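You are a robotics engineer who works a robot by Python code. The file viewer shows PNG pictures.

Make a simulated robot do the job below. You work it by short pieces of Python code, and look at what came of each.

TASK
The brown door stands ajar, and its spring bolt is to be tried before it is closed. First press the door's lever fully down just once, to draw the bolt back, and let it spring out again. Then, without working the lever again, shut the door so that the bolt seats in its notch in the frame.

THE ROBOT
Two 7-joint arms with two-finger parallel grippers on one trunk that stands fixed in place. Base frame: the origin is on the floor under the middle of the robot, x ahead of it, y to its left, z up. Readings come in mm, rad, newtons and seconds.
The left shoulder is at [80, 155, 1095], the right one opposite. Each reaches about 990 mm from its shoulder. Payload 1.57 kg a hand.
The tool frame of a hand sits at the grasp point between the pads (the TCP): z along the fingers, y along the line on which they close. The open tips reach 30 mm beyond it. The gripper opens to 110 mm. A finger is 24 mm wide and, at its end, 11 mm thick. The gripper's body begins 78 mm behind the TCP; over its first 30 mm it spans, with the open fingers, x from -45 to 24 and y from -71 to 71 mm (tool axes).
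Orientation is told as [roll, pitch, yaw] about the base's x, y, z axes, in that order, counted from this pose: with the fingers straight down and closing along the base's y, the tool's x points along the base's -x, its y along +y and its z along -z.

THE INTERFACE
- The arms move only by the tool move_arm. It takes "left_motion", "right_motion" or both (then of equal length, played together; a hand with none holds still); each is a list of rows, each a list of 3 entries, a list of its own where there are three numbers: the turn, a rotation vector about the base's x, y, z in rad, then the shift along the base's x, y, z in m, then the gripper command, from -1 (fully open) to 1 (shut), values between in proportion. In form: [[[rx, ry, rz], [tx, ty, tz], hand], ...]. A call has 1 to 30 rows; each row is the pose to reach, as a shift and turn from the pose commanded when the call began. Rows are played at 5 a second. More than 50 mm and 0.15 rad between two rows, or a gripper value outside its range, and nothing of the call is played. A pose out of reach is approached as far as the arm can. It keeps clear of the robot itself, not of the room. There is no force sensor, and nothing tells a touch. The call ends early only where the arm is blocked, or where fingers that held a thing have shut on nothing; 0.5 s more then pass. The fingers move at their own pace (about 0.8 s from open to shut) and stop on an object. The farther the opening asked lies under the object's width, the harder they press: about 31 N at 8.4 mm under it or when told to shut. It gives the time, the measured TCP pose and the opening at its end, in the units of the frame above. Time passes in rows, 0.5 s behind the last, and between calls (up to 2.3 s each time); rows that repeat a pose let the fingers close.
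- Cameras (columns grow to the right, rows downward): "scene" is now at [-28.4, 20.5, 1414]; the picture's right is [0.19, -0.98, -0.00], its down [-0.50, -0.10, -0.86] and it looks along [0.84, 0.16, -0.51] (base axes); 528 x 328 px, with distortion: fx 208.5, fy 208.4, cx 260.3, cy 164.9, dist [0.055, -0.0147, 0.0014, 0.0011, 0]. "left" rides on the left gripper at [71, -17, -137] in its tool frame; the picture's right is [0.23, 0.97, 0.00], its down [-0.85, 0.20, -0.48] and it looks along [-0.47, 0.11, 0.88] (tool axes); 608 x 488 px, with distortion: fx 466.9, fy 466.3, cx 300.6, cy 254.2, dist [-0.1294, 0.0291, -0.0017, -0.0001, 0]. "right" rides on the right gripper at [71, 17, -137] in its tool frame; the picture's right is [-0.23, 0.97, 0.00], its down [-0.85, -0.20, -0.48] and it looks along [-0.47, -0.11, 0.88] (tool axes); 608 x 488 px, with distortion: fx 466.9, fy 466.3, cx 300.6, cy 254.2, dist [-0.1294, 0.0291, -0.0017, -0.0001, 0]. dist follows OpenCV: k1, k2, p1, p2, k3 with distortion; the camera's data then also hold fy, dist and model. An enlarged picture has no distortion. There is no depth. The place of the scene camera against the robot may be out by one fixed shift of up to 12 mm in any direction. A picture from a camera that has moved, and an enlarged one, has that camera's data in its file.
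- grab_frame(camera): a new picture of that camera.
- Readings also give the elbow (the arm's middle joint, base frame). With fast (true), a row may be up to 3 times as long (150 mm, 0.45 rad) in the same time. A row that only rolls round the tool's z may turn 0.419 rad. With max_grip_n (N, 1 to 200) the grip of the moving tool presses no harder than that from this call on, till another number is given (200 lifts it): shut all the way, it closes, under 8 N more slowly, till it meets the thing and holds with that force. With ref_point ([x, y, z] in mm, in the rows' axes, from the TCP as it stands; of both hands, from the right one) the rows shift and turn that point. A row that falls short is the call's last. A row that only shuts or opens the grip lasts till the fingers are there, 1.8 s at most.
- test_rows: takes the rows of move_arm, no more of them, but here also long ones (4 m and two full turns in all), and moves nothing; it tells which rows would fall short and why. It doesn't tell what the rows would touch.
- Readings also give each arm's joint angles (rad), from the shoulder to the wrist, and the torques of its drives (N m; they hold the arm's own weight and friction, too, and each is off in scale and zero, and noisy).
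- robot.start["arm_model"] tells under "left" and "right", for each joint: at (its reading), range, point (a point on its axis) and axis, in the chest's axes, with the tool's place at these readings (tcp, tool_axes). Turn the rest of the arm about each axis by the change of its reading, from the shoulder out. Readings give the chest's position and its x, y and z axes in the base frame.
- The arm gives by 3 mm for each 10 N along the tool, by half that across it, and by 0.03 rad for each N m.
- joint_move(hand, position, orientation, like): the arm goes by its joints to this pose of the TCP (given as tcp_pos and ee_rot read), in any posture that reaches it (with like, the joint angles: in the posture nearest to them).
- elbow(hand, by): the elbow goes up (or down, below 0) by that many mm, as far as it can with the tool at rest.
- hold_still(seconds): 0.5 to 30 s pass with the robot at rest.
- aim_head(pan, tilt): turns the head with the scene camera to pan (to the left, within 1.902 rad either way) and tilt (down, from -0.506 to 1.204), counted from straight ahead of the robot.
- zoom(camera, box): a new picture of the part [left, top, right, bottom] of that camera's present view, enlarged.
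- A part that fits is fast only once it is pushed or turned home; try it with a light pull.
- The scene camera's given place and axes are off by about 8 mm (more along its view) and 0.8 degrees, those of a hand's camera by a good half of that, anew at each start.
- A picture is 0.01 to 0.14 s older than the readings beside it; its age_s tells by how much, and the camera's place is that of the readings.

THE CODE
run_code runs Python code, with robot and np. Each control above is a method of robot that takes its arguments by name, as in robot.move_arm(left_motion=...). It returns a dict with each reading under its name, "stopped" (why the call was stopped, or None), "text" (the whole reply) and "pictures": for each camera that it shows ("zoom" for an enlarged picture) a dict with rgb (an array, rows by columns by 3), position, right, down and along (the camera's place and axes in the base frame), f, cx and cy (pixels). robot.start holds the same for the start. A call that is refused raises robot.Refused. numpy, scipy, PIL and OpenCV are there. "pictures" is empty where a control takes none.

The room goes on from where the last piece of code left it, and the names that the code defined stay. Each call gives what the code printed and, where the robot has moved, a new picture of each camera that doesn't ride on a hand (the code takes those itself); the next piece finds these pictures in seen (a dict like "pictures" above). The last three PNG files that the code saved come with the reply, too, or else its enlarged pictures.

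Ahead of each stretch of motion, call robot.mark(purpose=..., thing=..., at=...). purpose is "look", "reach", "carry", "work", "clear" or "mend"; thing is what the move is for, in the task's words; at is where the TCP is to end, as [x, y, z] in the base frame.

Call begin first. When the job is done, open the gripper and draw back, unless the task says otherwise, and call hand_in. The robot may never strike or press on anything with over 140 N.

Request:
begin()

```text
The code runs in /workdir/runs/start0.
time_s: 0.0
left_tcp_pos: [587.2, 180.2, 1211.1]
left_ee_rot: [0.0, 0.003, -0.001]
left_grip_width: 110.3
left_joint angles: [-0.063, 0.302, 0.0, 1.388, -0.161, 1.463, 0.082]
left_joint torques: [-3.06, -17.32, -0.34, -9.23, 0.26, 0.07, -0.06]
left_elbow: [233.4, 201.7, 1453.8]
right_tcp_pos: [510.5, -188.7, 1215.4]
right_ee_rot: [0.0, 0.002, 0.0]
right_grip_width: 110.0
right_joint angles: [-0.087, 0.099, -0.031, 1.639, -0.159, 1.412, 0.082]
right_joint torques: [-2.7, -12.94, 1.82, -8.81, -0.08, 0.13, 0.02]
right_elbow: [156.6, -211.2, 1479.1]
chest position: [83.8, -1.0, 1094.3]
chest axes: [[1.0, 0.0, -0.0029], [0.0, 1.0, 0.0], [0.0029, 0.0, 1.0]]
head pan, tilt: [0.19, 0.536]
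at 0 s; pictures: scene
```

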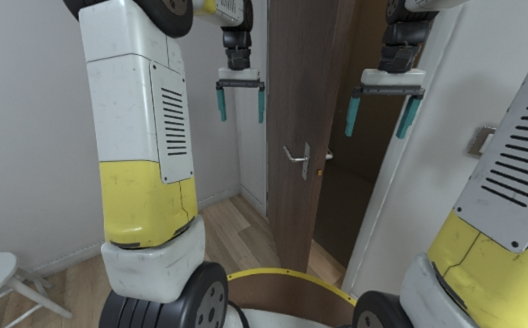

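```python
from PIL import Image
import json
print(robot.start.keys())
print(robot.start['arm_model'])
def info(p): return {k:(np.round(v,4).tolist() if not isinstance(v,str) else v) for k,v in p.items() if k!='rgb'}
s0=robot.start['pictures']['scene']; print(info(s0))
z=robot.zoom(camera='scene',box=[240,110,380,200]); z1=z['pictures']['zoom']; print(info(z1), z1['rgb'].shape)
Image.fromarray(z1['rgb']).save('z1.png')
l0=robot.grab_frame(camera='left')['pictures']['left']; r0=robot.grab_frame(camera='right')['pictures']['right']
print(info(l0)); print(info(r0))
Image.fromarray(l0['rgb']).save('l0.png');Image.fromarray(r0['rgb']).save('r0.png')
```

```text
dict_keys(['stopped', 'text', 'time_s', 'left_tcp_pos', 'left_ee_rot', 'left_grip_width', 'left_joint angles', 'left_joint torques', 'left_elbow', 'right_tcp_pos', 'right_ee_rot', 'right_grip_width', 'right_joint angles', 'right_joint torques', 'right_elbow', 'chest position', 'chest axes', 'head pan, tilt', 'pictures', 'arm_model'])
{'left': {'at': [-0.06301, 0.30159, 0.00052, 1.38701, -0.16092, 1.46276, 0.08151], 'range': [[-2.25147, 2.25147], [-1.46608, 2.05949], [-2.56563, 2.56563], [0.03491, 2.56563], [-2.86234, 2.86234], [-2.00713, 2.00713], [-3.00197, 3.00197]], 'point': [[-2.7, 131.1, -147.7], [-3.2, 155.0, 0.3], [31.4, 170.7, 111.7], [148.7, 203.3, 360.8], [263.5, 200.1, 387.1], [497.9, 180.9, 362.8], [498.3, 180.9, 292.8]], 'axis': [[-0.0029, 0.1593, 0.9872], [0.0635, 0.9853, -0.1588], [-0.2936, -0.1337, -0.9465], [0.064, 0.9852, -0.159], [-0.9914, 0.0811, 0.103], [0.0815, 0.9967, 0.0004], [-0.0049, 0.0, 1.0]], 'slides': [False, False, False, False, False, False, False], 'tcp': [499.1, 180.9, 119.8], 'tool_axes': [[-1.0, 0.0001, -0.0049], [0.0001, 1.0, 0.0], [0.0049, 0.0, -1.0]]}, 'right': {'at': [-0.08709, 0.09896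, -0.03089, 1.63939, -0.15882, 1.41249, 0.08203], 'range': [[-2.25147, 2.25147], [-1.46608, 2.05949], [-2.56563, 2.56563], [0.03491, 2.56563], [-2.86234, 2.86234], [-2.00713, 2.00713], [-3.00197, 3.00197]], 'point': [[-2.7, -131.1, -147.7], [-3.2, -155.0, 0.4], [8.1, -172.6, 116.1], [72.6, -211.1, 383.0], [188.5, -207.7, 403.6], [421.5, -188.5, 367.4], [421.8, -188.6, 297.4]], 'axis': [[0.0029, 0.1593, -0.9872], [-0.0874, 0.9835, 0.1584], [0.0956, -0.15, 0.984], [-0.0567, 0.9861, 0.1559], [0.9849, 0.0808, -0.1529], [-0.0819, 0.9966, -0.0005], [0.0049, -0.0001, -1.0]], 'slides': [False, False, False, False, False, False, False], 'tcp': [422.6, -188.6, 124.4], 'tool_axes': [[-1.0, 0.0, -0.0049], [0.0, 1.0, -0.0001], [0.0049, -0.0001, -1.0]]}}
{'position': [-28.4, 20.5, 1414.0], 'right': [0.1883, -0.9821, -0.0006], 'down': [-0.5043, -0.0962, -0.8581], 'along': [0.8427, 0.1619, -0.5134], 'f': 208.5, 'cx': 260.3, 'cy': 164.9, 'fy': 208.4, 'dist': [0.055, -0.0147, 0.0014, 0.0011, 0.0], 'model': 'radial', 'age_s': 0.03}
{'position': [-28.4, 20.5, 1414.0], 'right': [0.1883, -0.9821, -0.0006], 'down': [-0.5043, -0.0962, -0.8581], 'along': [0.8427, 0.1619, -0.5134], 'f': 762.9, 'cx': 85.9, 'cy': 200.2, 'age_s': 0.03} (328, 528, 3)
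{'position': [514.2, 165.5, 1348.6], 'right': [-0.227, 0.9739, 0.0003], 'down': [0.8561, 0.1995, 0.4768], 'along': [0.4643, 0.1086, -0.879], 'f': 466.9, 'cx': 300.6, 'cy': 254.2, 'fy': 466.3, 'dist': [-0.1294, 0.0291, -0.0017, -0.0001, 0.0], 'model': 'radial', 'age_s': 0.021}
{'position': [439.6, -172.4, 1354.1], 'right': [0.2256, 0.9743, -0.0006], 'down': [0.8561, -0.198, 0.4775], 'along': [0.4651, -0.1081, -0.8786], 'f': 466.9, 'cx': 300.6, 'cy': 254.2, 'fy': 466.3, 'dist': [-0.1294, 0.0291, -0.0017, -0.0001, 0.0], 'model': 'radial', 'age_s': 0.043}
at 0 s; pictures: z1.png, l0.png, r0.png
```

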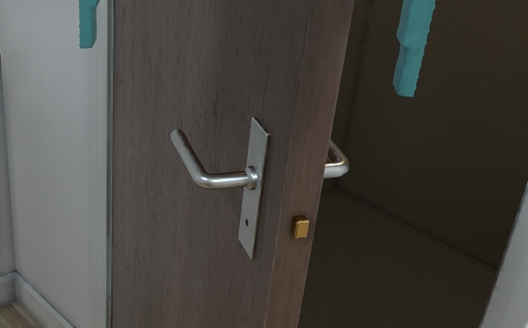

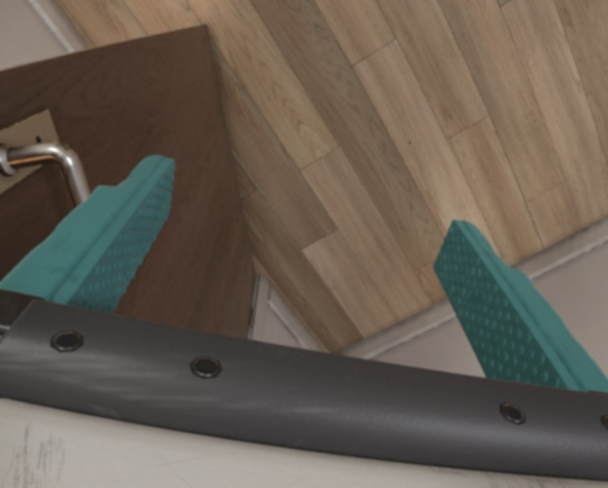

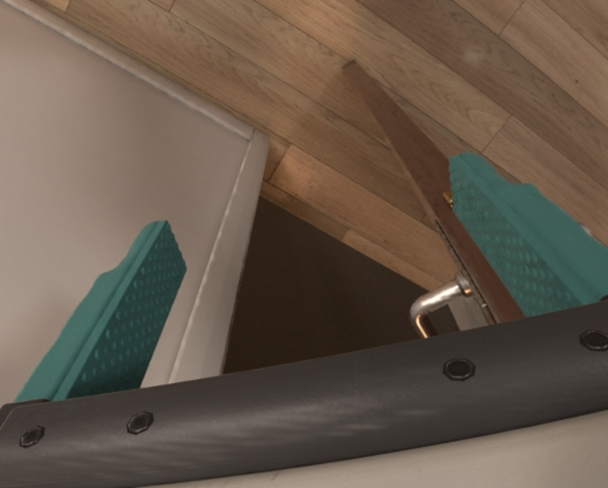

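```python
import cv2
def ray(p,u,v):
    if 'dist' in p and p['dist'] is not None:
        K=np.array([[p['f'],0,p['cx']],[0,p.get('fy',p['f']),p['cy']],[0,0,1.]])
        x,y=cv2.undistortPointsIter(np.array([[[u,v]]],float),K,np.array(p['dist'],float),None,None,(3,100,1e-9))[0,0]
    else:
        x,y=(u-p['cx'])/p['f'],(v-p['cy'])/p['f']
    d=np.array(p['right'])*x+np.array(p['down'])*y+np.array(p['along'])
    return np.array(p['position'],float),d/np.linalg.norm(d)
def proj(p,X):
    X=np.array(X,float)-np.array(p['position'])
    c=np.array([X@np.array(p['right']),X@np.array(p['down']),X@np.array(p['along'])])
    K=np.array([[p['f'],0,p['cx']],[0,p.get('fy',p['f']),p['cy']],[0,0,1.]])
    d=np.array(p['dist'],float) if 'dist' in p else np.zeros(5)
    return cv2.projectPoints(c.reshape(1,3),np.zeros(3),np.zeros(3),K,d)[0].ravel()
def onz(p,u,v,z=0):
    o,d=ray(p,u,v); return o+d*(z-o[2])/d[2]
def tri(*rays):
    A=np.zeros((3,3));b=np.zeros(3)
    for o,d in rays:
        M=np.eye(3)-np.outer(d,d);A+=M;b+=M@o
    X=np.linalg.solve(A,b)
    return X,[round(float(np.linalg.norm(np.cross(X-o,d))),1) for o,d in rays]
def zoom(cam,box,name=None,scale=2):
    p=robot.zoom(camera=cam,box=box)['pictures']['zoom']
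    if name: save(p,name,scale)
    return p
def save(p,name,scale=2):
    im=Image.fromarray(p['rgb']); im.resize((im.width*scale,im.height*scale),Image.BICUBIC).save(name)
np.set_printoptions(precision=3,suppress=True)
zs=zoom('scene',[265,130,353,185],'a.png')
zl=zoom('left',[0,90,150,210],'b.png')
zr=zoom('right',[380,170,608,353],'c.png')
print(info(zs),info(zl),info(zr))
```

```text
{'position': [-28.4, 20.5, 1414.0], 'right': [0.1883, -0.9821, -0.0006], 'down': [-0.5043, -0.0962, -0.8581], 'along': [0.8427, 0.1619, -0.5134], 'f': 1245.2, 'cx': -23.7, 'cy': 208.4, 'age_s': 0.03} {'position': [514.2, 165.5, 1348.6], 'right': [-0.227, 0.9739, 0.0003], 'down': [0.8561, 0.1995, 0.4768], 'along': [0.4643, 0.1086, -0.879], 'f': 1675.0, 'cx': 1156.1, 'cy': 638.6, 'age_s': 0.021} {'position': [439.6, -172.4, 1354.1], 'right': [0.2256, 0.9743, -0.0006], 'down': [0.8561, -0.198, 0.4775], 'along': [0.4651, -0.1081, -0.8786], 'f': 1143.2, 'cx': -195.1, 'cy': 222.5, 'age_s': 0.043}
at 0 s; pictures: a.png, b.png, c.png
```

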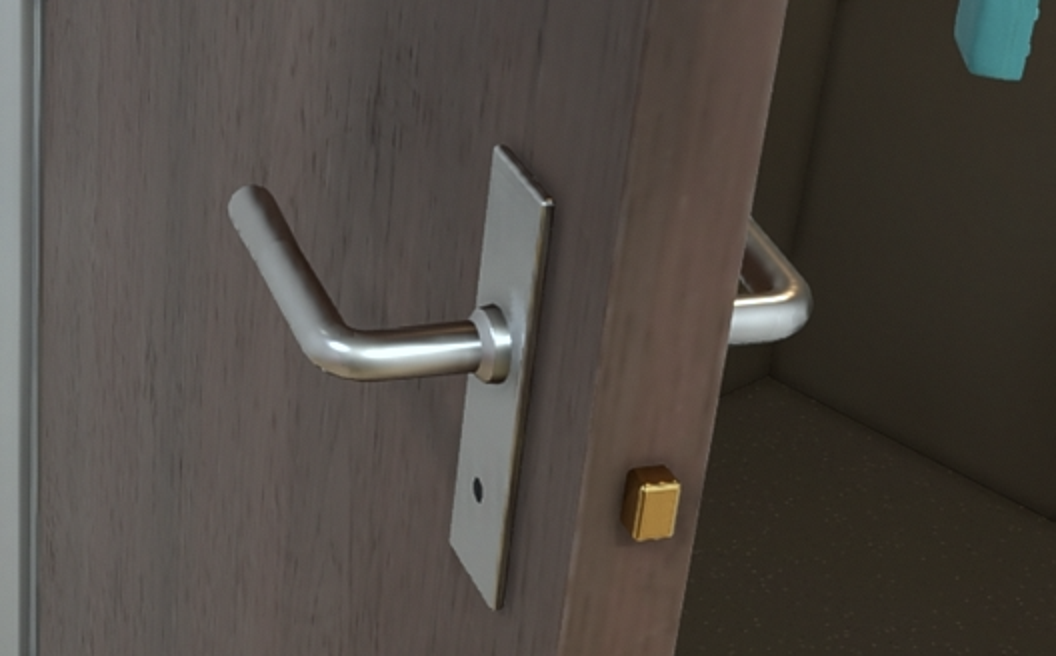

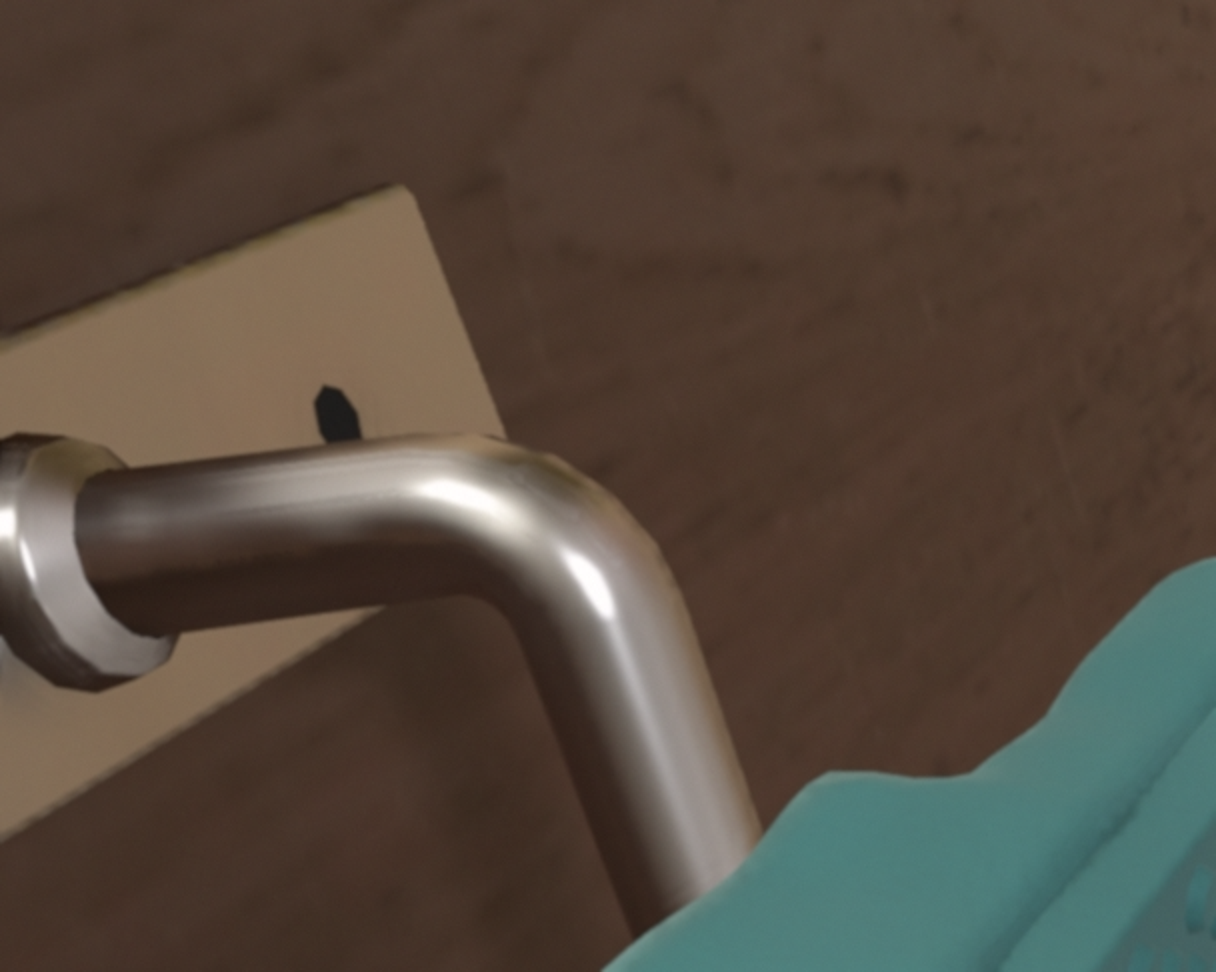

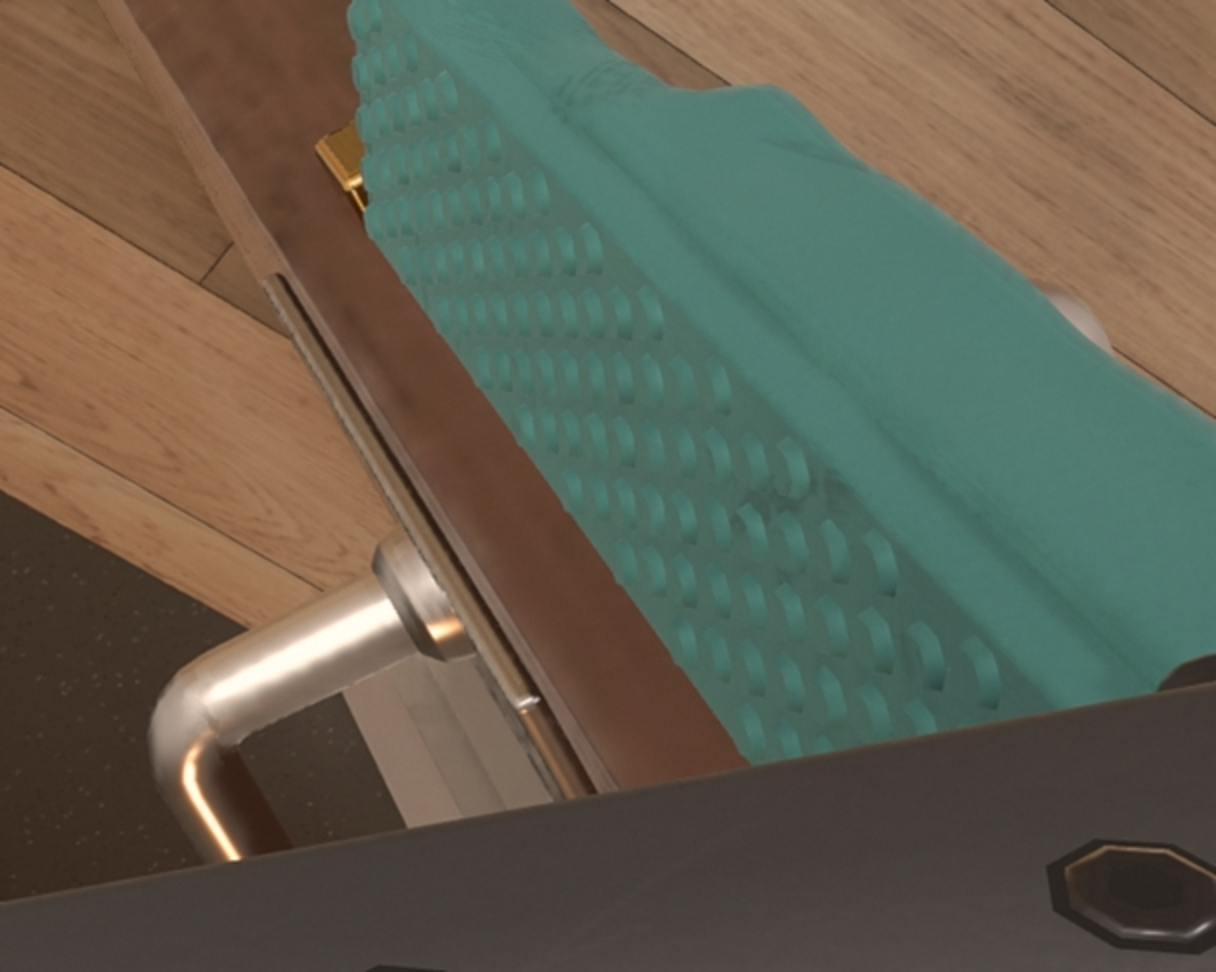

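```python
def r2(p,u,v): return ray(p,(u+.5)/2-.5,(v+.5)/2-.5)
for n,a,b in [('plate corner',(498,609),(405,185)),('key',(477,490),(338,418)),('neck',(477,347),(125,553)),('bend',(332,356),(558,503))]:
    print(n,tri(r2(zs,*a),r2(zl,*b)))
print('door bottom corner L',onz(l0,207,25,8),'hinge bottom L',onz(l0,255,268,8))
print('door bottom R',onz(r0,354,59,8),onz(r0,342,68,8))
print('frame R',onz(r0,269,137),onz(r0,262,180),onz(r0,260,195),onz(r0,420,283))
print('scene',onz(s0,268,222),onz(s0,241,194),onz(s0,313,239),onz(s0,345,269))
za=zoom('scene',[180,130,400,300],'a.png')
zb=zoom('left',[160,0,400,380],'b.png')
zc=zoom('right',[150,20,450,260],'c.png')
```

```text
plate corner (array([632.171, -26.437, 960.732]), [0.3, 0.3])
key (array([647.835, -16.813, 994.459]), [0.4, 0.4])
neck (array([ 646.18 ,  -10.844, 1045.604]), [0.3, 0.3])
bend (array([ 630.851,   30.554, 1047.501]), [1.2, 1.2])
door bottom corner L [605.033 -67.681   8.   ] hinge bottom L [1307.64   195.361    8.   ]
door bottom R [594.98  -59.638   8.   ] [611.264 -96.213   8.   ]
frame R [ 755.176 -340.967    0.   ] [ 878.842 -395.525    0.   ] [ 924.687 -414.365    0.   ] [1359.642   36.589    0.   ]
scene [1319.121  209.093    0.   ] [1658.354  555.061    0.   ] [1207.761 -182.783    0.   ] [ 989.177 -396.623   -0.   ]
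at 0 s; pictures: a.png, b.png, c.png
```

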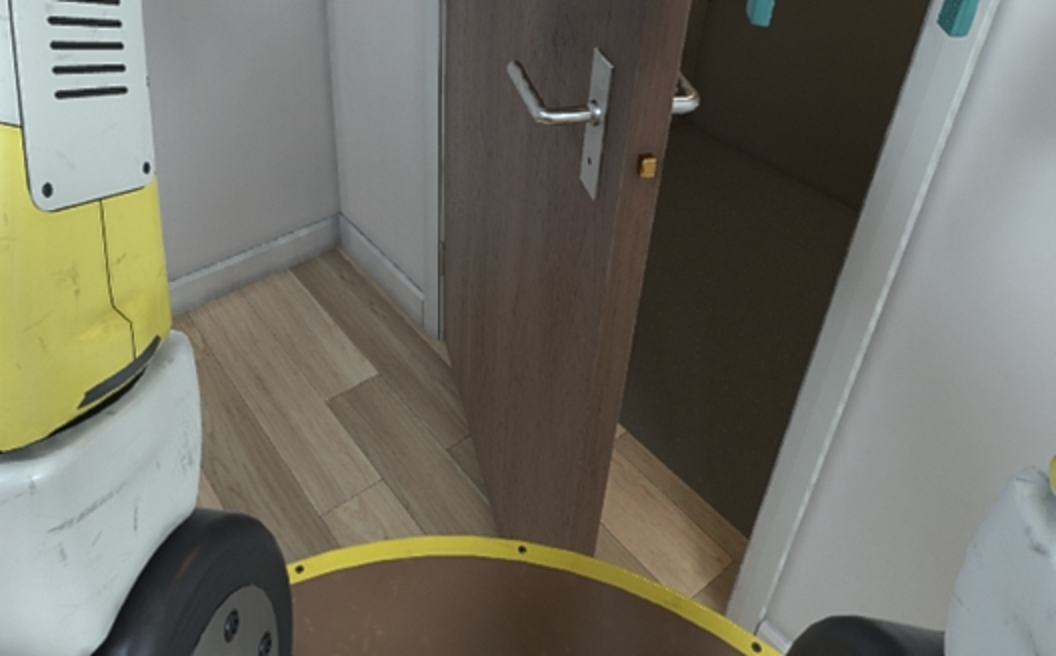

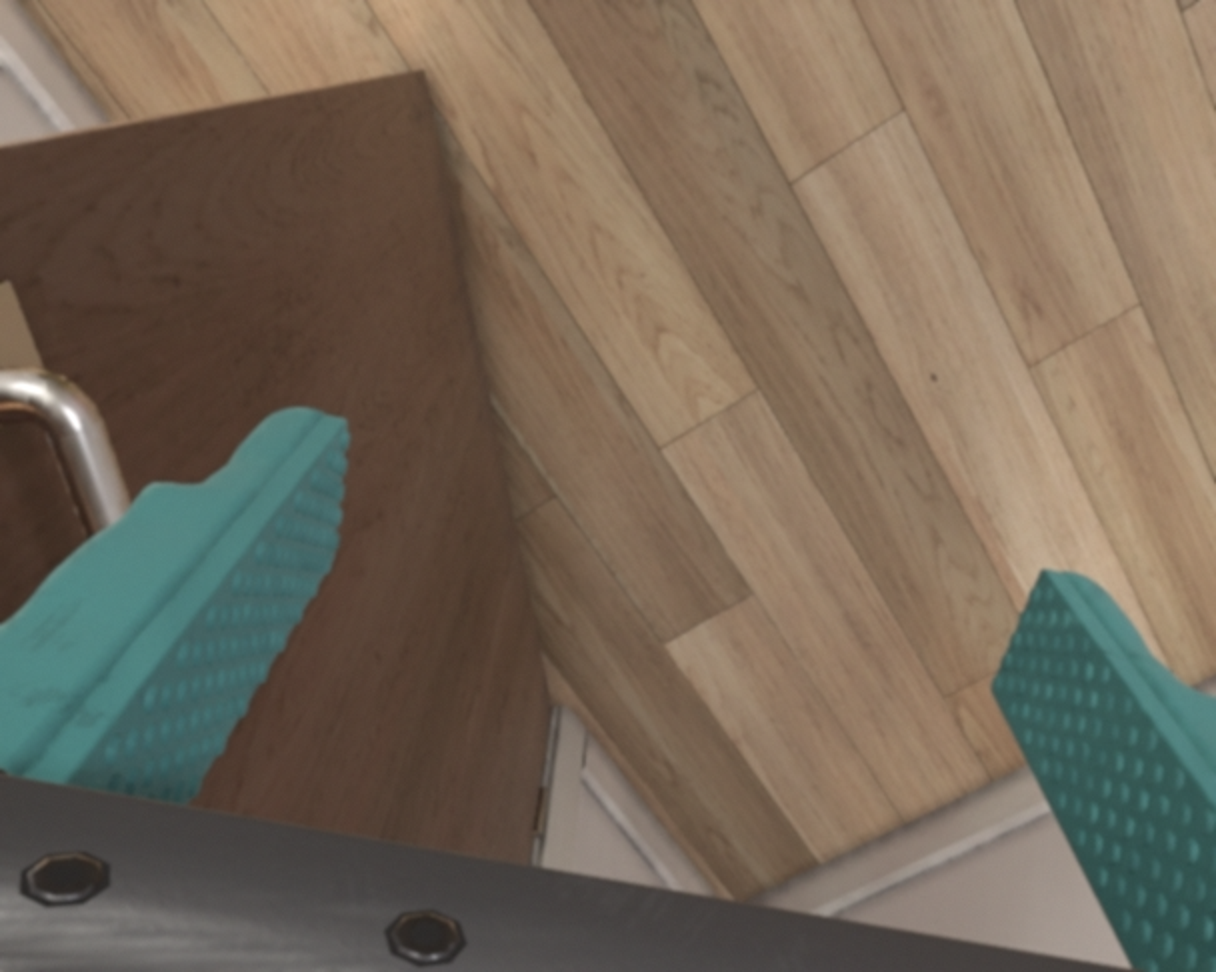

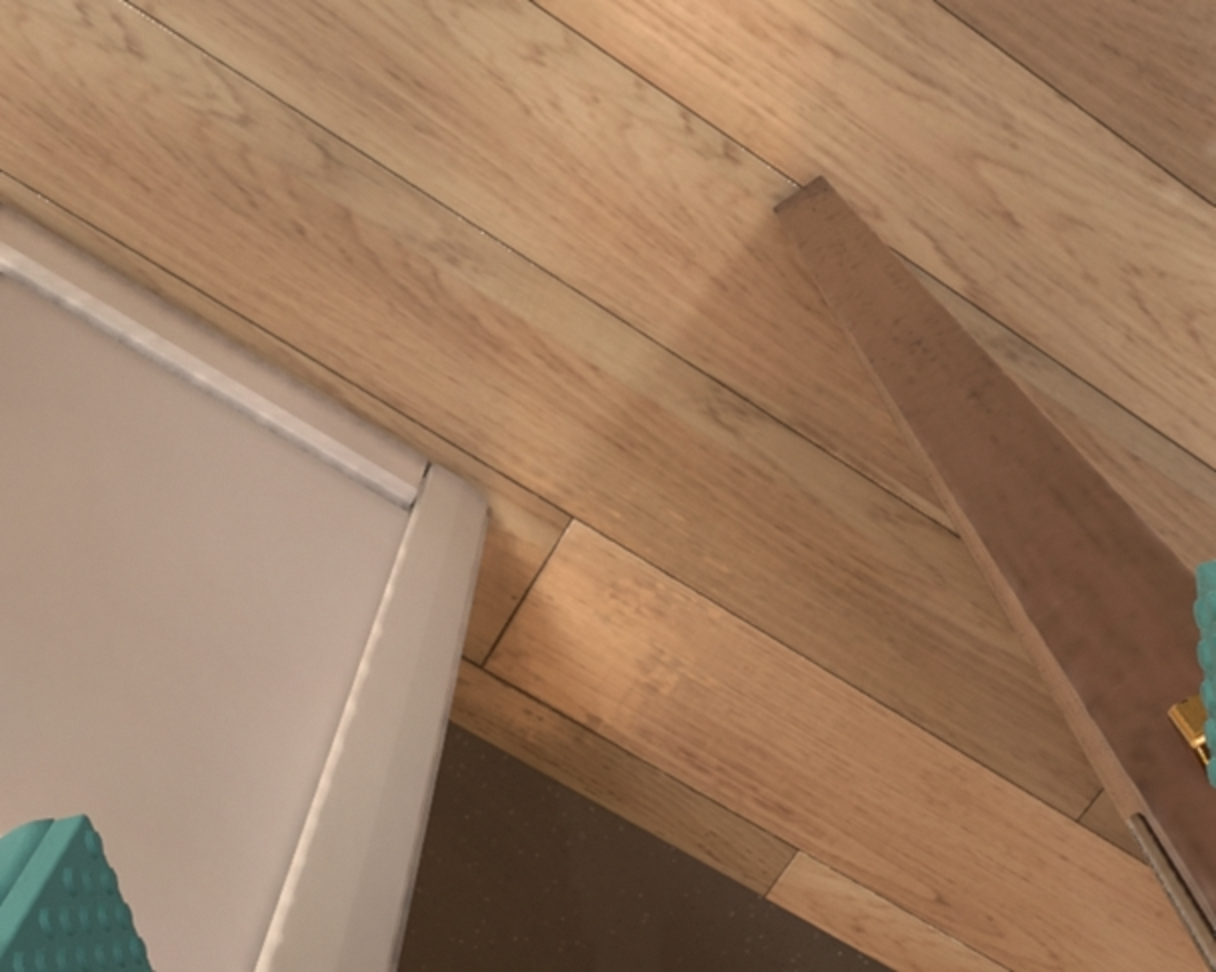

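```python
def z2(p,u,v,z=0): return onz(p,(u+.5)/2-.5,(v+.5)/2-.5,z)
def ang(a,b): d=b-a; return np.degrees(np.arctan2(d[1],d[0])),np.linalg.norm(d)
a,b=z2(zb,423,71,8),z2(zb,553,703,8); print('door bottom',a,b,ang(a,b))
a,b=z2(zb,560,706),z2(zb,737,901); print('wall L',a,b,ang(a,b))
a,b=z2(zb,694,0),z2(zb,1031,367); print('plank L',a,b,ang(a,b))
a,b=z2(zc,125,2),z2(zc,958,538); print('plank R',a,b,ang(a,b))
a,b=z2(zc,5,205),z2(zc,430,462); print('skirt R',a,b,ang(a,b))
print('casing',z2(zc,432,463),z2(zc,478,490),z2(zc,487,507))
print('door edge',z2(zc,821,177,8),z2(zc,775,208,8))
print('hinge scene',z2(za,444,340),z2(za,497,535,8), ang(z2(za,497,535,8),z2(za,446,340,8)))
zl_=1046.5
a,b,c=z2(zs,477,347,zl_),z2(zs,332,356,zl_),z2(zs,247,203,zl_); print(a,b,c,ang(a,b),ang(b,c))
a,b,c=z2(zl,125,553,zl_),z2(zl,558,503,zl_),z2(zl,695,885,zl_); print(a,b,c,ang(a,b),ang(b,c))
print('bar dia',np.linalg.norm(z2(zl,625,905,zl_)-z2(zl,760,835,zl_)))
print('back lever',z2(zr,405,615,zl_),z2(zr,175,725,zl_),z2(zr,255,855,zl_))
zd=zoom('scene',[330,60,528,230],'a.png')
ze=zoom('scene',[210,0,450,150],'b.png')
zf=zoom('scene',[230,170,318,225],'c.png')
```

```text
door bottom [603.546 -69.074   8.   ] [1326.386  202.8      8.   ] (np.float64(20.612289998604126), np.float64(772.2772408340813))
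wall L [1333.762  213.236    0.   ] [1611.034  537.825    0.   ] (np.float64(49.4952776353528), np.float64(426.8927714585974))
plank L [476.939 190.515   0.   ] [750.947 666.707   0.   ] (np.float64(60.08324723693905), np.float64(549.3993036464934))
plank R [ 386.945 -491.363    0.   ] [869.701  -2.215   0.   ] (np.float64(45.37682060697308), np.float64(687.2540224079341))
skirt R [ 486.473 -616.663    0.   ] [ 724.354 -376.645    0.   ] (np.float64(45.25623336832133), np.float64(337.9285628378135))
casing [ 725.4   -375.398    0.   ] [ 752.503 -347.295    0.   ] [ 766.382 -344.021    0.   ]
door edge [595.909 -60.714   8.   ] [608.294 -95.148   8.   ]
hinge scene [1384.41   225.722    0.   ] [905.108  49.188   8.   ] (np.float64(19.878447630648477), np.float64(502.1135831580324))
[ 644.968  -11.035 1046.5  ] [ 631.232   31.582 1046.5  ] [ 730.888   65.872 1046.5  ] (np.float64(107.86570505990305), np.float64(44.77569480802275)) (np.float64(18.987522588416276), np.float64(105.39097619400215))
[ 645.621   -9.964 1046.5  ] [ 631.821   28.817 1046.5  ] [ 667.203   41.086 1046.5  ] (np.float64(109.58787741995893), np.float64(41.16327617211535)) (np.float64(19.12381073496095), np.float64(37.4483956453715))
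bar dia 16.313666932930843
back lever [ 660.972  -93.672 1046.5  ] [ 674.121 -131.782 1046.5  ] [ 704.078 -121.539 1046.5  ]
at 0 s; pictures: a.png, b.png, c.png
```

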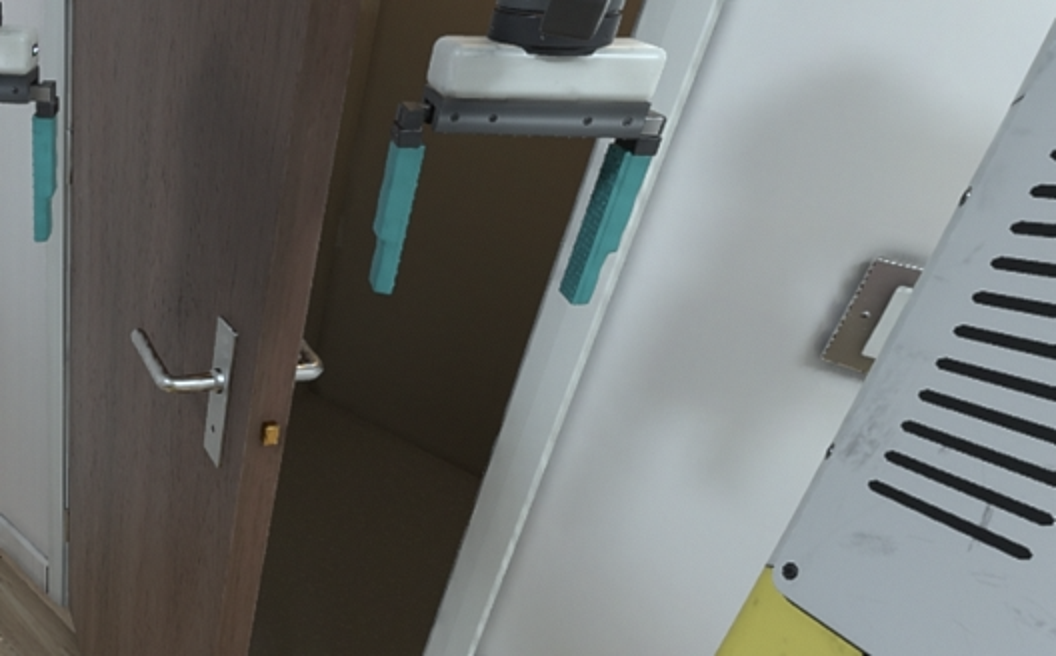

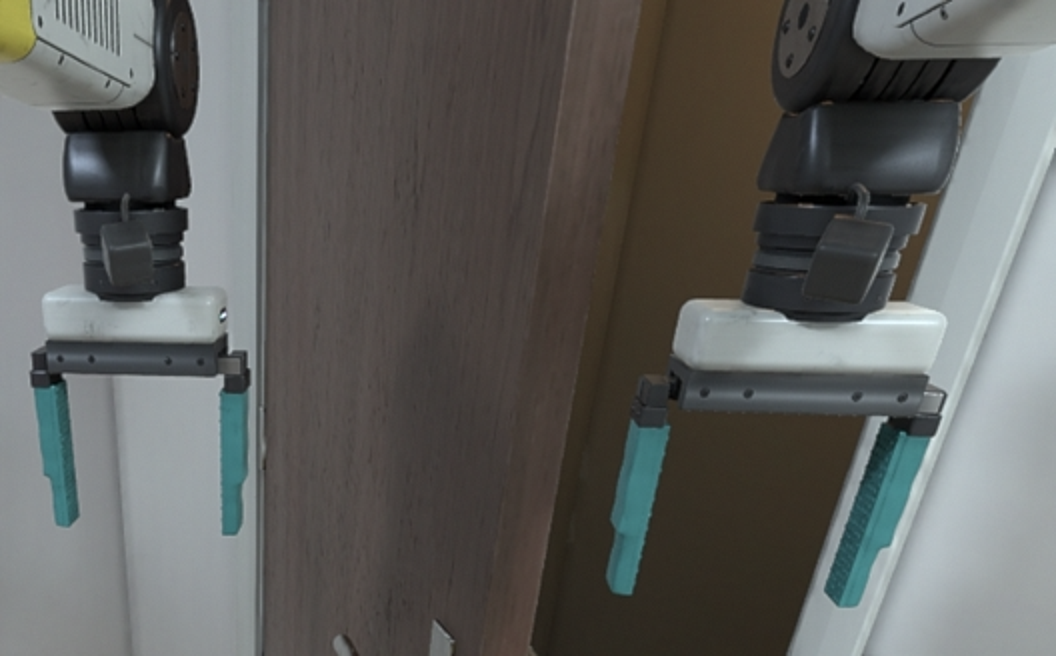

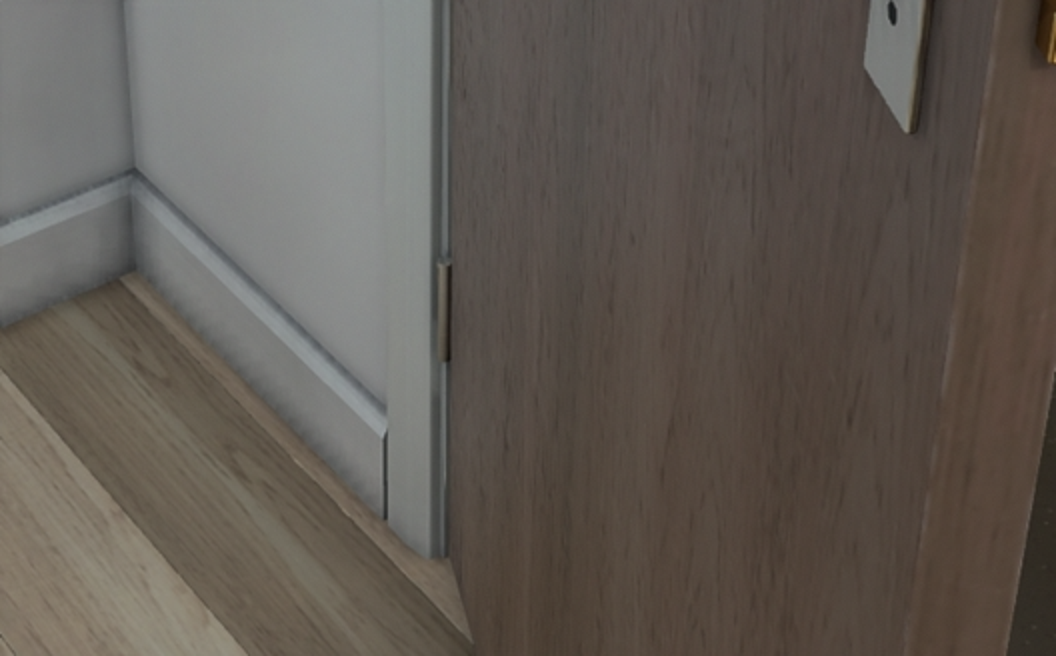

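```python
from scipy.spatial.transform import Rotation as Rot, Slerp
R0=np.diag([-1.,1,-1])
def Rof(e): return Rot.from_euler('xyz',e).as_matrix()@R0
cmd={'R':Rof(robot.start['left_ee_rot']),'p':np.array(robot.start['left_tcp_pos'],float)}
def rows(poses,base=None):
    base=base or cmd
    return [[Rot.from_matrix(R@base['R'].T).as_rotvec().tolist(),((p-base['p'])/1000).tolist(),float(g)] for R,p,g in poses]
log=[]
def go(poses,**kw):
    r=robot.move_arm(left_motion=rows(poses),**kw)
    cmd['R'],cmd['p']=poses[-1][0],poses[-1][1].copy()
    e=np.array(r['left_tcp_pos'])-cmd['p']; er=Rot.from_matrix(Rof(r['left_ee_rot'])@cmd['R'].T).as_rotvec()
    print('stopped',r['stopped'],'t',r['time_s'],'tcp',r['left_tcp_pos'],'err',e,'rot err',er,'grip',r['left_grip_width'])
    print(' q',r['left_joint angles'],'tau',r['left_joint torques'],'elbow',r['left_elbow'])
    log.append(r); return r
Z=np.array([0,0,1.])
def un(a): a=np.radians(a); return np.array([np.cos(a),np.sin(a),0]),np.array([-np.sin(a),np.cos(a),0])
A0=19.4; U,N=un(A0)
bend=np.array([631.5,30,1046.5])
Rp=np.column_stack([-U,-Z,-N]); print(np.linalg.det(Rp))
pre=bend+80*U+40*N+55*Z
def ease(k): t=np.arange(1,k+1)/k; return 0.5*t+0.5*(3*t**2-2*t**3)
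def line(Ra,pa,Rb,pb,k,g0,g1):
    sl=Slerp([0,1],Rot.from_matrix([Ra,Rb]))
    return [(sl(min(s,1)).as_matrix(),pa+(pb-pa)*s,g0+(g1-g0)*min(s,1)) for s in ease(k)]
P1=line(cmd['R'],cmd['p'],Rp,pre,15,-1,1)
def lev(th,rad=80,off=7,h=19):
    Q=Rot.from_rotvec(N*np.radians(th)).as_matrix()
    return (Q@Rp,bend+Q@(rad*U+off*N+h*Z),1)
H=np.array([1342,203,0.])
def door(a,p):
    Q=Rot.from_rotvec(Z*np.radians(a-A0)).as_matrix()
    return (Q@Rp,H+Q@(p-H),1)
push=bend+80*U-27*N+60*Z
T=P1+[lev(0),lev(25),lev(55),lev(0),door(A0,push),door(32,push),door(46,push)]
print(robot.test_rows(left_motion=rows(T))['text'])
print(T[-1][1])
```

```text
1.0
every row is in reach
[ 859.161 -231.03  1106.5  ]
at 0 s; pictures: scene
```

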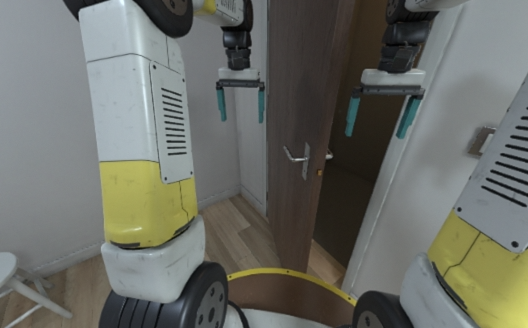

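```python
robot.mark(purpose='reach',thing="the door's lever",at=pre.tolist())
r=go(P1)
l1=robot.grab_frame(camera='left')['pictures']['left']; save(l1,'a.png')
zs1=zoom('scene',[265,130,353,185],'b.png')
```

```text
stopped None t 4.0 tcp [690.3, 95.4, 1102.0] err [-3.371  1.098  0.5  ] rot err [0.004 0.    0.   ] grip 0.0
 q [0.553, 0.757, 0.36, 1.676, 1.337, 1.241, -0.85] tau [-3.41, -24.27, 3.33, -6.78, 1.13, 1.03, -0.08] elbow [338.7, 338.9, 1328.7]
at 4 s; pictures: scene, a.png, b.png
```

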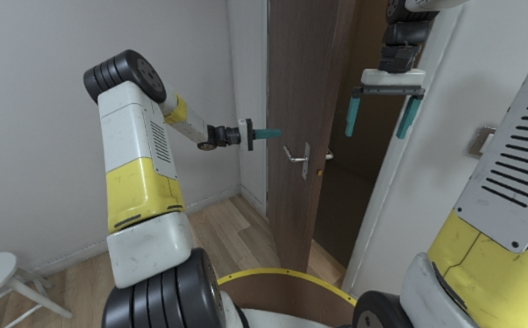

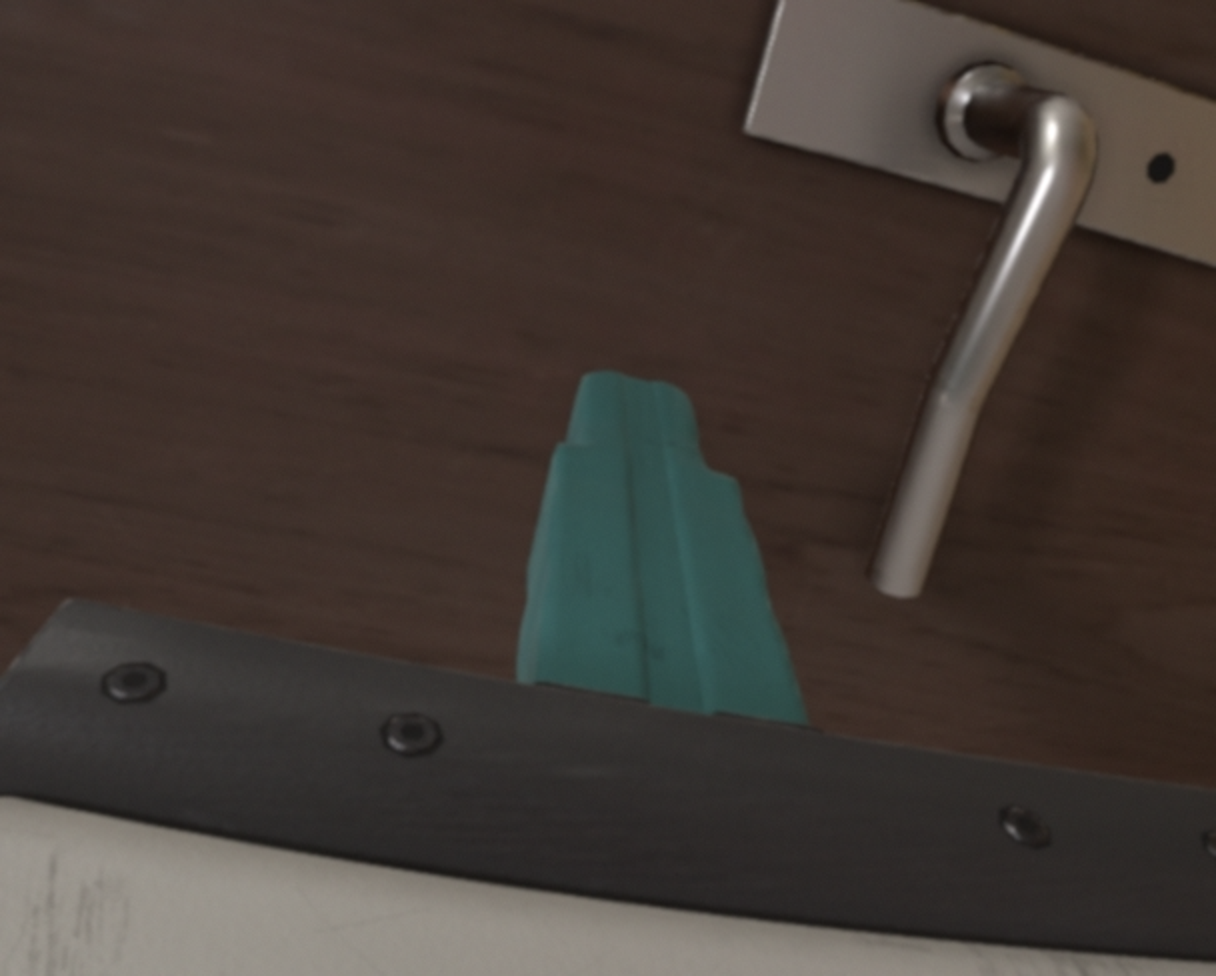

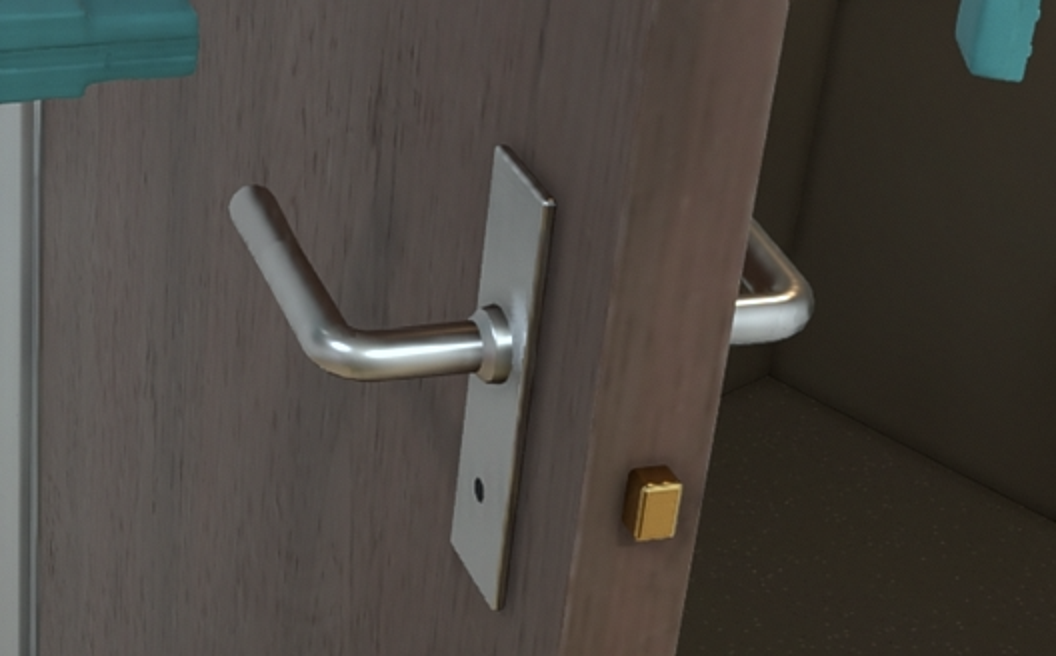

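```python
def loc(X): d=X-bend; return np.array([d@U,d@N,d@Z])
for n,rs in [('key LL',[r2(l1,1161,168),r2(zl,338,418)]),('key all',[r2(l1,1161,168),r2(zl,338,418),r2(zs1,479,490)]),
 ('neck',[r2(l1,998,120),r2(zl,125,553),r2(zs1,478,347)]),
 ('bend',[r2(l1,1066,118),r2(zl,558,503),r2(zs1,333,356)]),
 ('tip',[r2(l1,896,583),r2(zs1,248,203)]),('plate top',[r2(l1,745,132),r2(zs1,497,146)])]:
    X,e=tri(*rs); print(n,X,e,loc(X))
print(proj(l1,np.array(r['left_tcp_pos'])-30*N-12*U)*2, proj(zs1,np.array(r['left_tcp_pos'])-30*N-12*U)*2)
```

```text
key LL [658.363 -31.335 967.049] [0.0, 0.0] [  4.964 -66.776 -79.451]
key all [653.345 -17.661 984.383] [7.1, 4.7, 5.5] [  4.774 -52.211 -62.117]
neck [ 653.131  -12.552 1033.304] [8.9, 5.1, 7.8] [  6.269 -47.321 -13.196]
bend [ 634.98    30.16  1038.391] [7.1, 4.6, 5.5] [ 3.336 -1.005 -8.109]
tip [ 732.766   67.355 1035.491] [9.1, 9.1] [107.924   1.597 -11.009]
plate top [ 675.464  -10.918 1088.68 ] [9.5, 9.5] [ 27.876 -53.198  42.18 ]
[618.9   362.979] [255.512  99.899]
at 4 s; pictures: none, as the robot has not moved
```

```python
S=robot.start
def tp(rd,side,v): return np.array(rd[side+'_tcp_pos'])+Rof(rd[side+'_ee_rot'])@np.array(v,float)
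for side,p in (('left',l0),('right',r0)):
    for v in ([12,-55,30],[-12,-55,30],[12,55,30],[-12,55,30]):
        X=tp(S,side,v); print(side,v,proj(p,X),'zb/zc',proj(zb if side=='left' else zc,X)*2+.5,'ze',proj(ze,X)*2+.5)
r1=r
zt=zoom('scene',[232,105,320,160],'a.png')
zt2=zoom('scene',[335,100,423,155],'b.png')
zl1=zoom('left',[240,160,400,288],'c.png')
for v in ([12,0,30],[-12,0,30],[12,11,30],[12,-11,30],[-12,-11,30]):
    X=tp(r1,'left',v); print(v,proj(zt,X)*2+.5,proj(zl1,X)*2+.5)
for v in ([12,-55,30],[-12,-55,30],[12,55,30],[-12,55,30]):
    print(v,proj(zt2,tp(r1,'right',v))*2+.5)
print(info(zt),info(l1),info(zl1)); print(r1['text'])
```

```text
left [12, -55, 30] [158.107 158.187] zb/zc [306.289 416.373] ze [245.971 556.371]
left [-12, -55, 30] [152.605 215.558] zb/zc [293.743 560.159] ze [251.881 544.491]
left [12, 55, 30] [436.73  219.517] zb/zc [1000.636  570.173] ze [ 92.978 545.837]
left [-12, 55, 30] [416.264 270.24 ] zb/zc [948.823 696.211] ze [103.27  534.581]
right [12, -55, 30] [159.477 213.786] zb/zc [ 56.78  791.237] ze [878.051 643.012]
right [-12, -55, 30] [179.994 264.772] zb/zc [139.051 991.293] ze [861.553 625.044]
right [12, 55, 30] [437.45 152.86] zb/zc [1149.738  550.32 ] ze [667.929 627.183]
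right [-12, 55, 30] [443.188 210.486] zb/zc [1170.298  778.19 ] ze [659.603 610.366]
[12, 0, 30] [645.667 398.243] [528.847 168.433]
[-12, 0, 30] [626.575 367.873] [421.797 586.075]
[12, 11, 30] [643.325 430.887] [740.781 215.88 ]
[12, -11, 30] [648.044 365.116] [313.989 120.332]
[-12, -11, 30] [628.753 335.385] [219.21  543.583]
[12, -55, 30] [872.311 562.132]
[-12, -55, 30] [827.882 513.746]
[12, 55, 30] [307.306 519.367]
[-12, 55, 30] [284.869 474.085]
{'position': [-28.0, 21.1, 1414.0], 'right': [0.1883, -0.9821, -0.0002], 'down': [-0.5046, -0.0965, -0.858], 'along': [0.8426, 0.1616, -0.5137], 'f': 1248.8, 'cx': 170.7, 'cy': 357.6, 'age_s': 0.033} {'position': [578.6, 201.7, 1119.6], 'right': [-0.2157, -0.0722, -0.9738], 'down': [0.6457, 0.7376, -0.1977], 'along': [0.7325, -0.6715, -0.1124], 'f': 466.9, 'cx': 300.6, 'cy': 254.2, 'fy': 466.3, 'dist': [-0.1294, 0.0291, -0.0017, -0.0001, 0.0], 'model': 'radial', 'age_s': 0.025} {'position': [578.6, 201.7, 1119.6], 'right': [-0.2157, -0.0722, -0.9738], 'down': [0.6457, 0.7376, -0.1977], 'along': [0.7325, -0.6715, -0.1124], 'f': 1756.2, 'cx': 229.6, 'cy': 358.1, 'age_s': 0.025}
time_s: 4.0
left_tcp_pos: [690.3, 95.4, 1102.0]
left_ee_rot: [-1.567, -0.001, 0.339]
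left_grip_width: 0.0
left_joint angles: [0.553, 0.757, 0.36, 1.676, 1.337, 1.241, -0.85]
left_joint torques: [-3.41, -24.27, 3.33, -6.78, 1.13, 1.03, -0.08]
left_elbow: [338.7, 338.9, 1328.7]
right_tcp_pos: [510.3, -188.4, 1215.4]
right_ee_rot: [0.0, 0.002, 0.0]
right_grip_width: 110.0
right_joint angles: [-0.087, 0.098, -0.031, 1.641, -0.159, 1.414, 0.082]
right_joint torques: [-2.55, -12.7, 1.69, -8.72, -0.15, 0.15, 0.01]
right_elbow: [156.6, -211.2, 1479.1]
left joints allow a turn about the tool's z of: [3.84, -3.84]
chest position: [84.1, -0.6, 1094.3]
chest axes: [[1.0, 0.0, -0.0032], [0.0, 1.0, -0.0004], [0.0032, 0.0004, 1.0]]
head pan, tilt: [0.19, 0.536]
at 4 s; pictures: a.png, b.png, c.png
```

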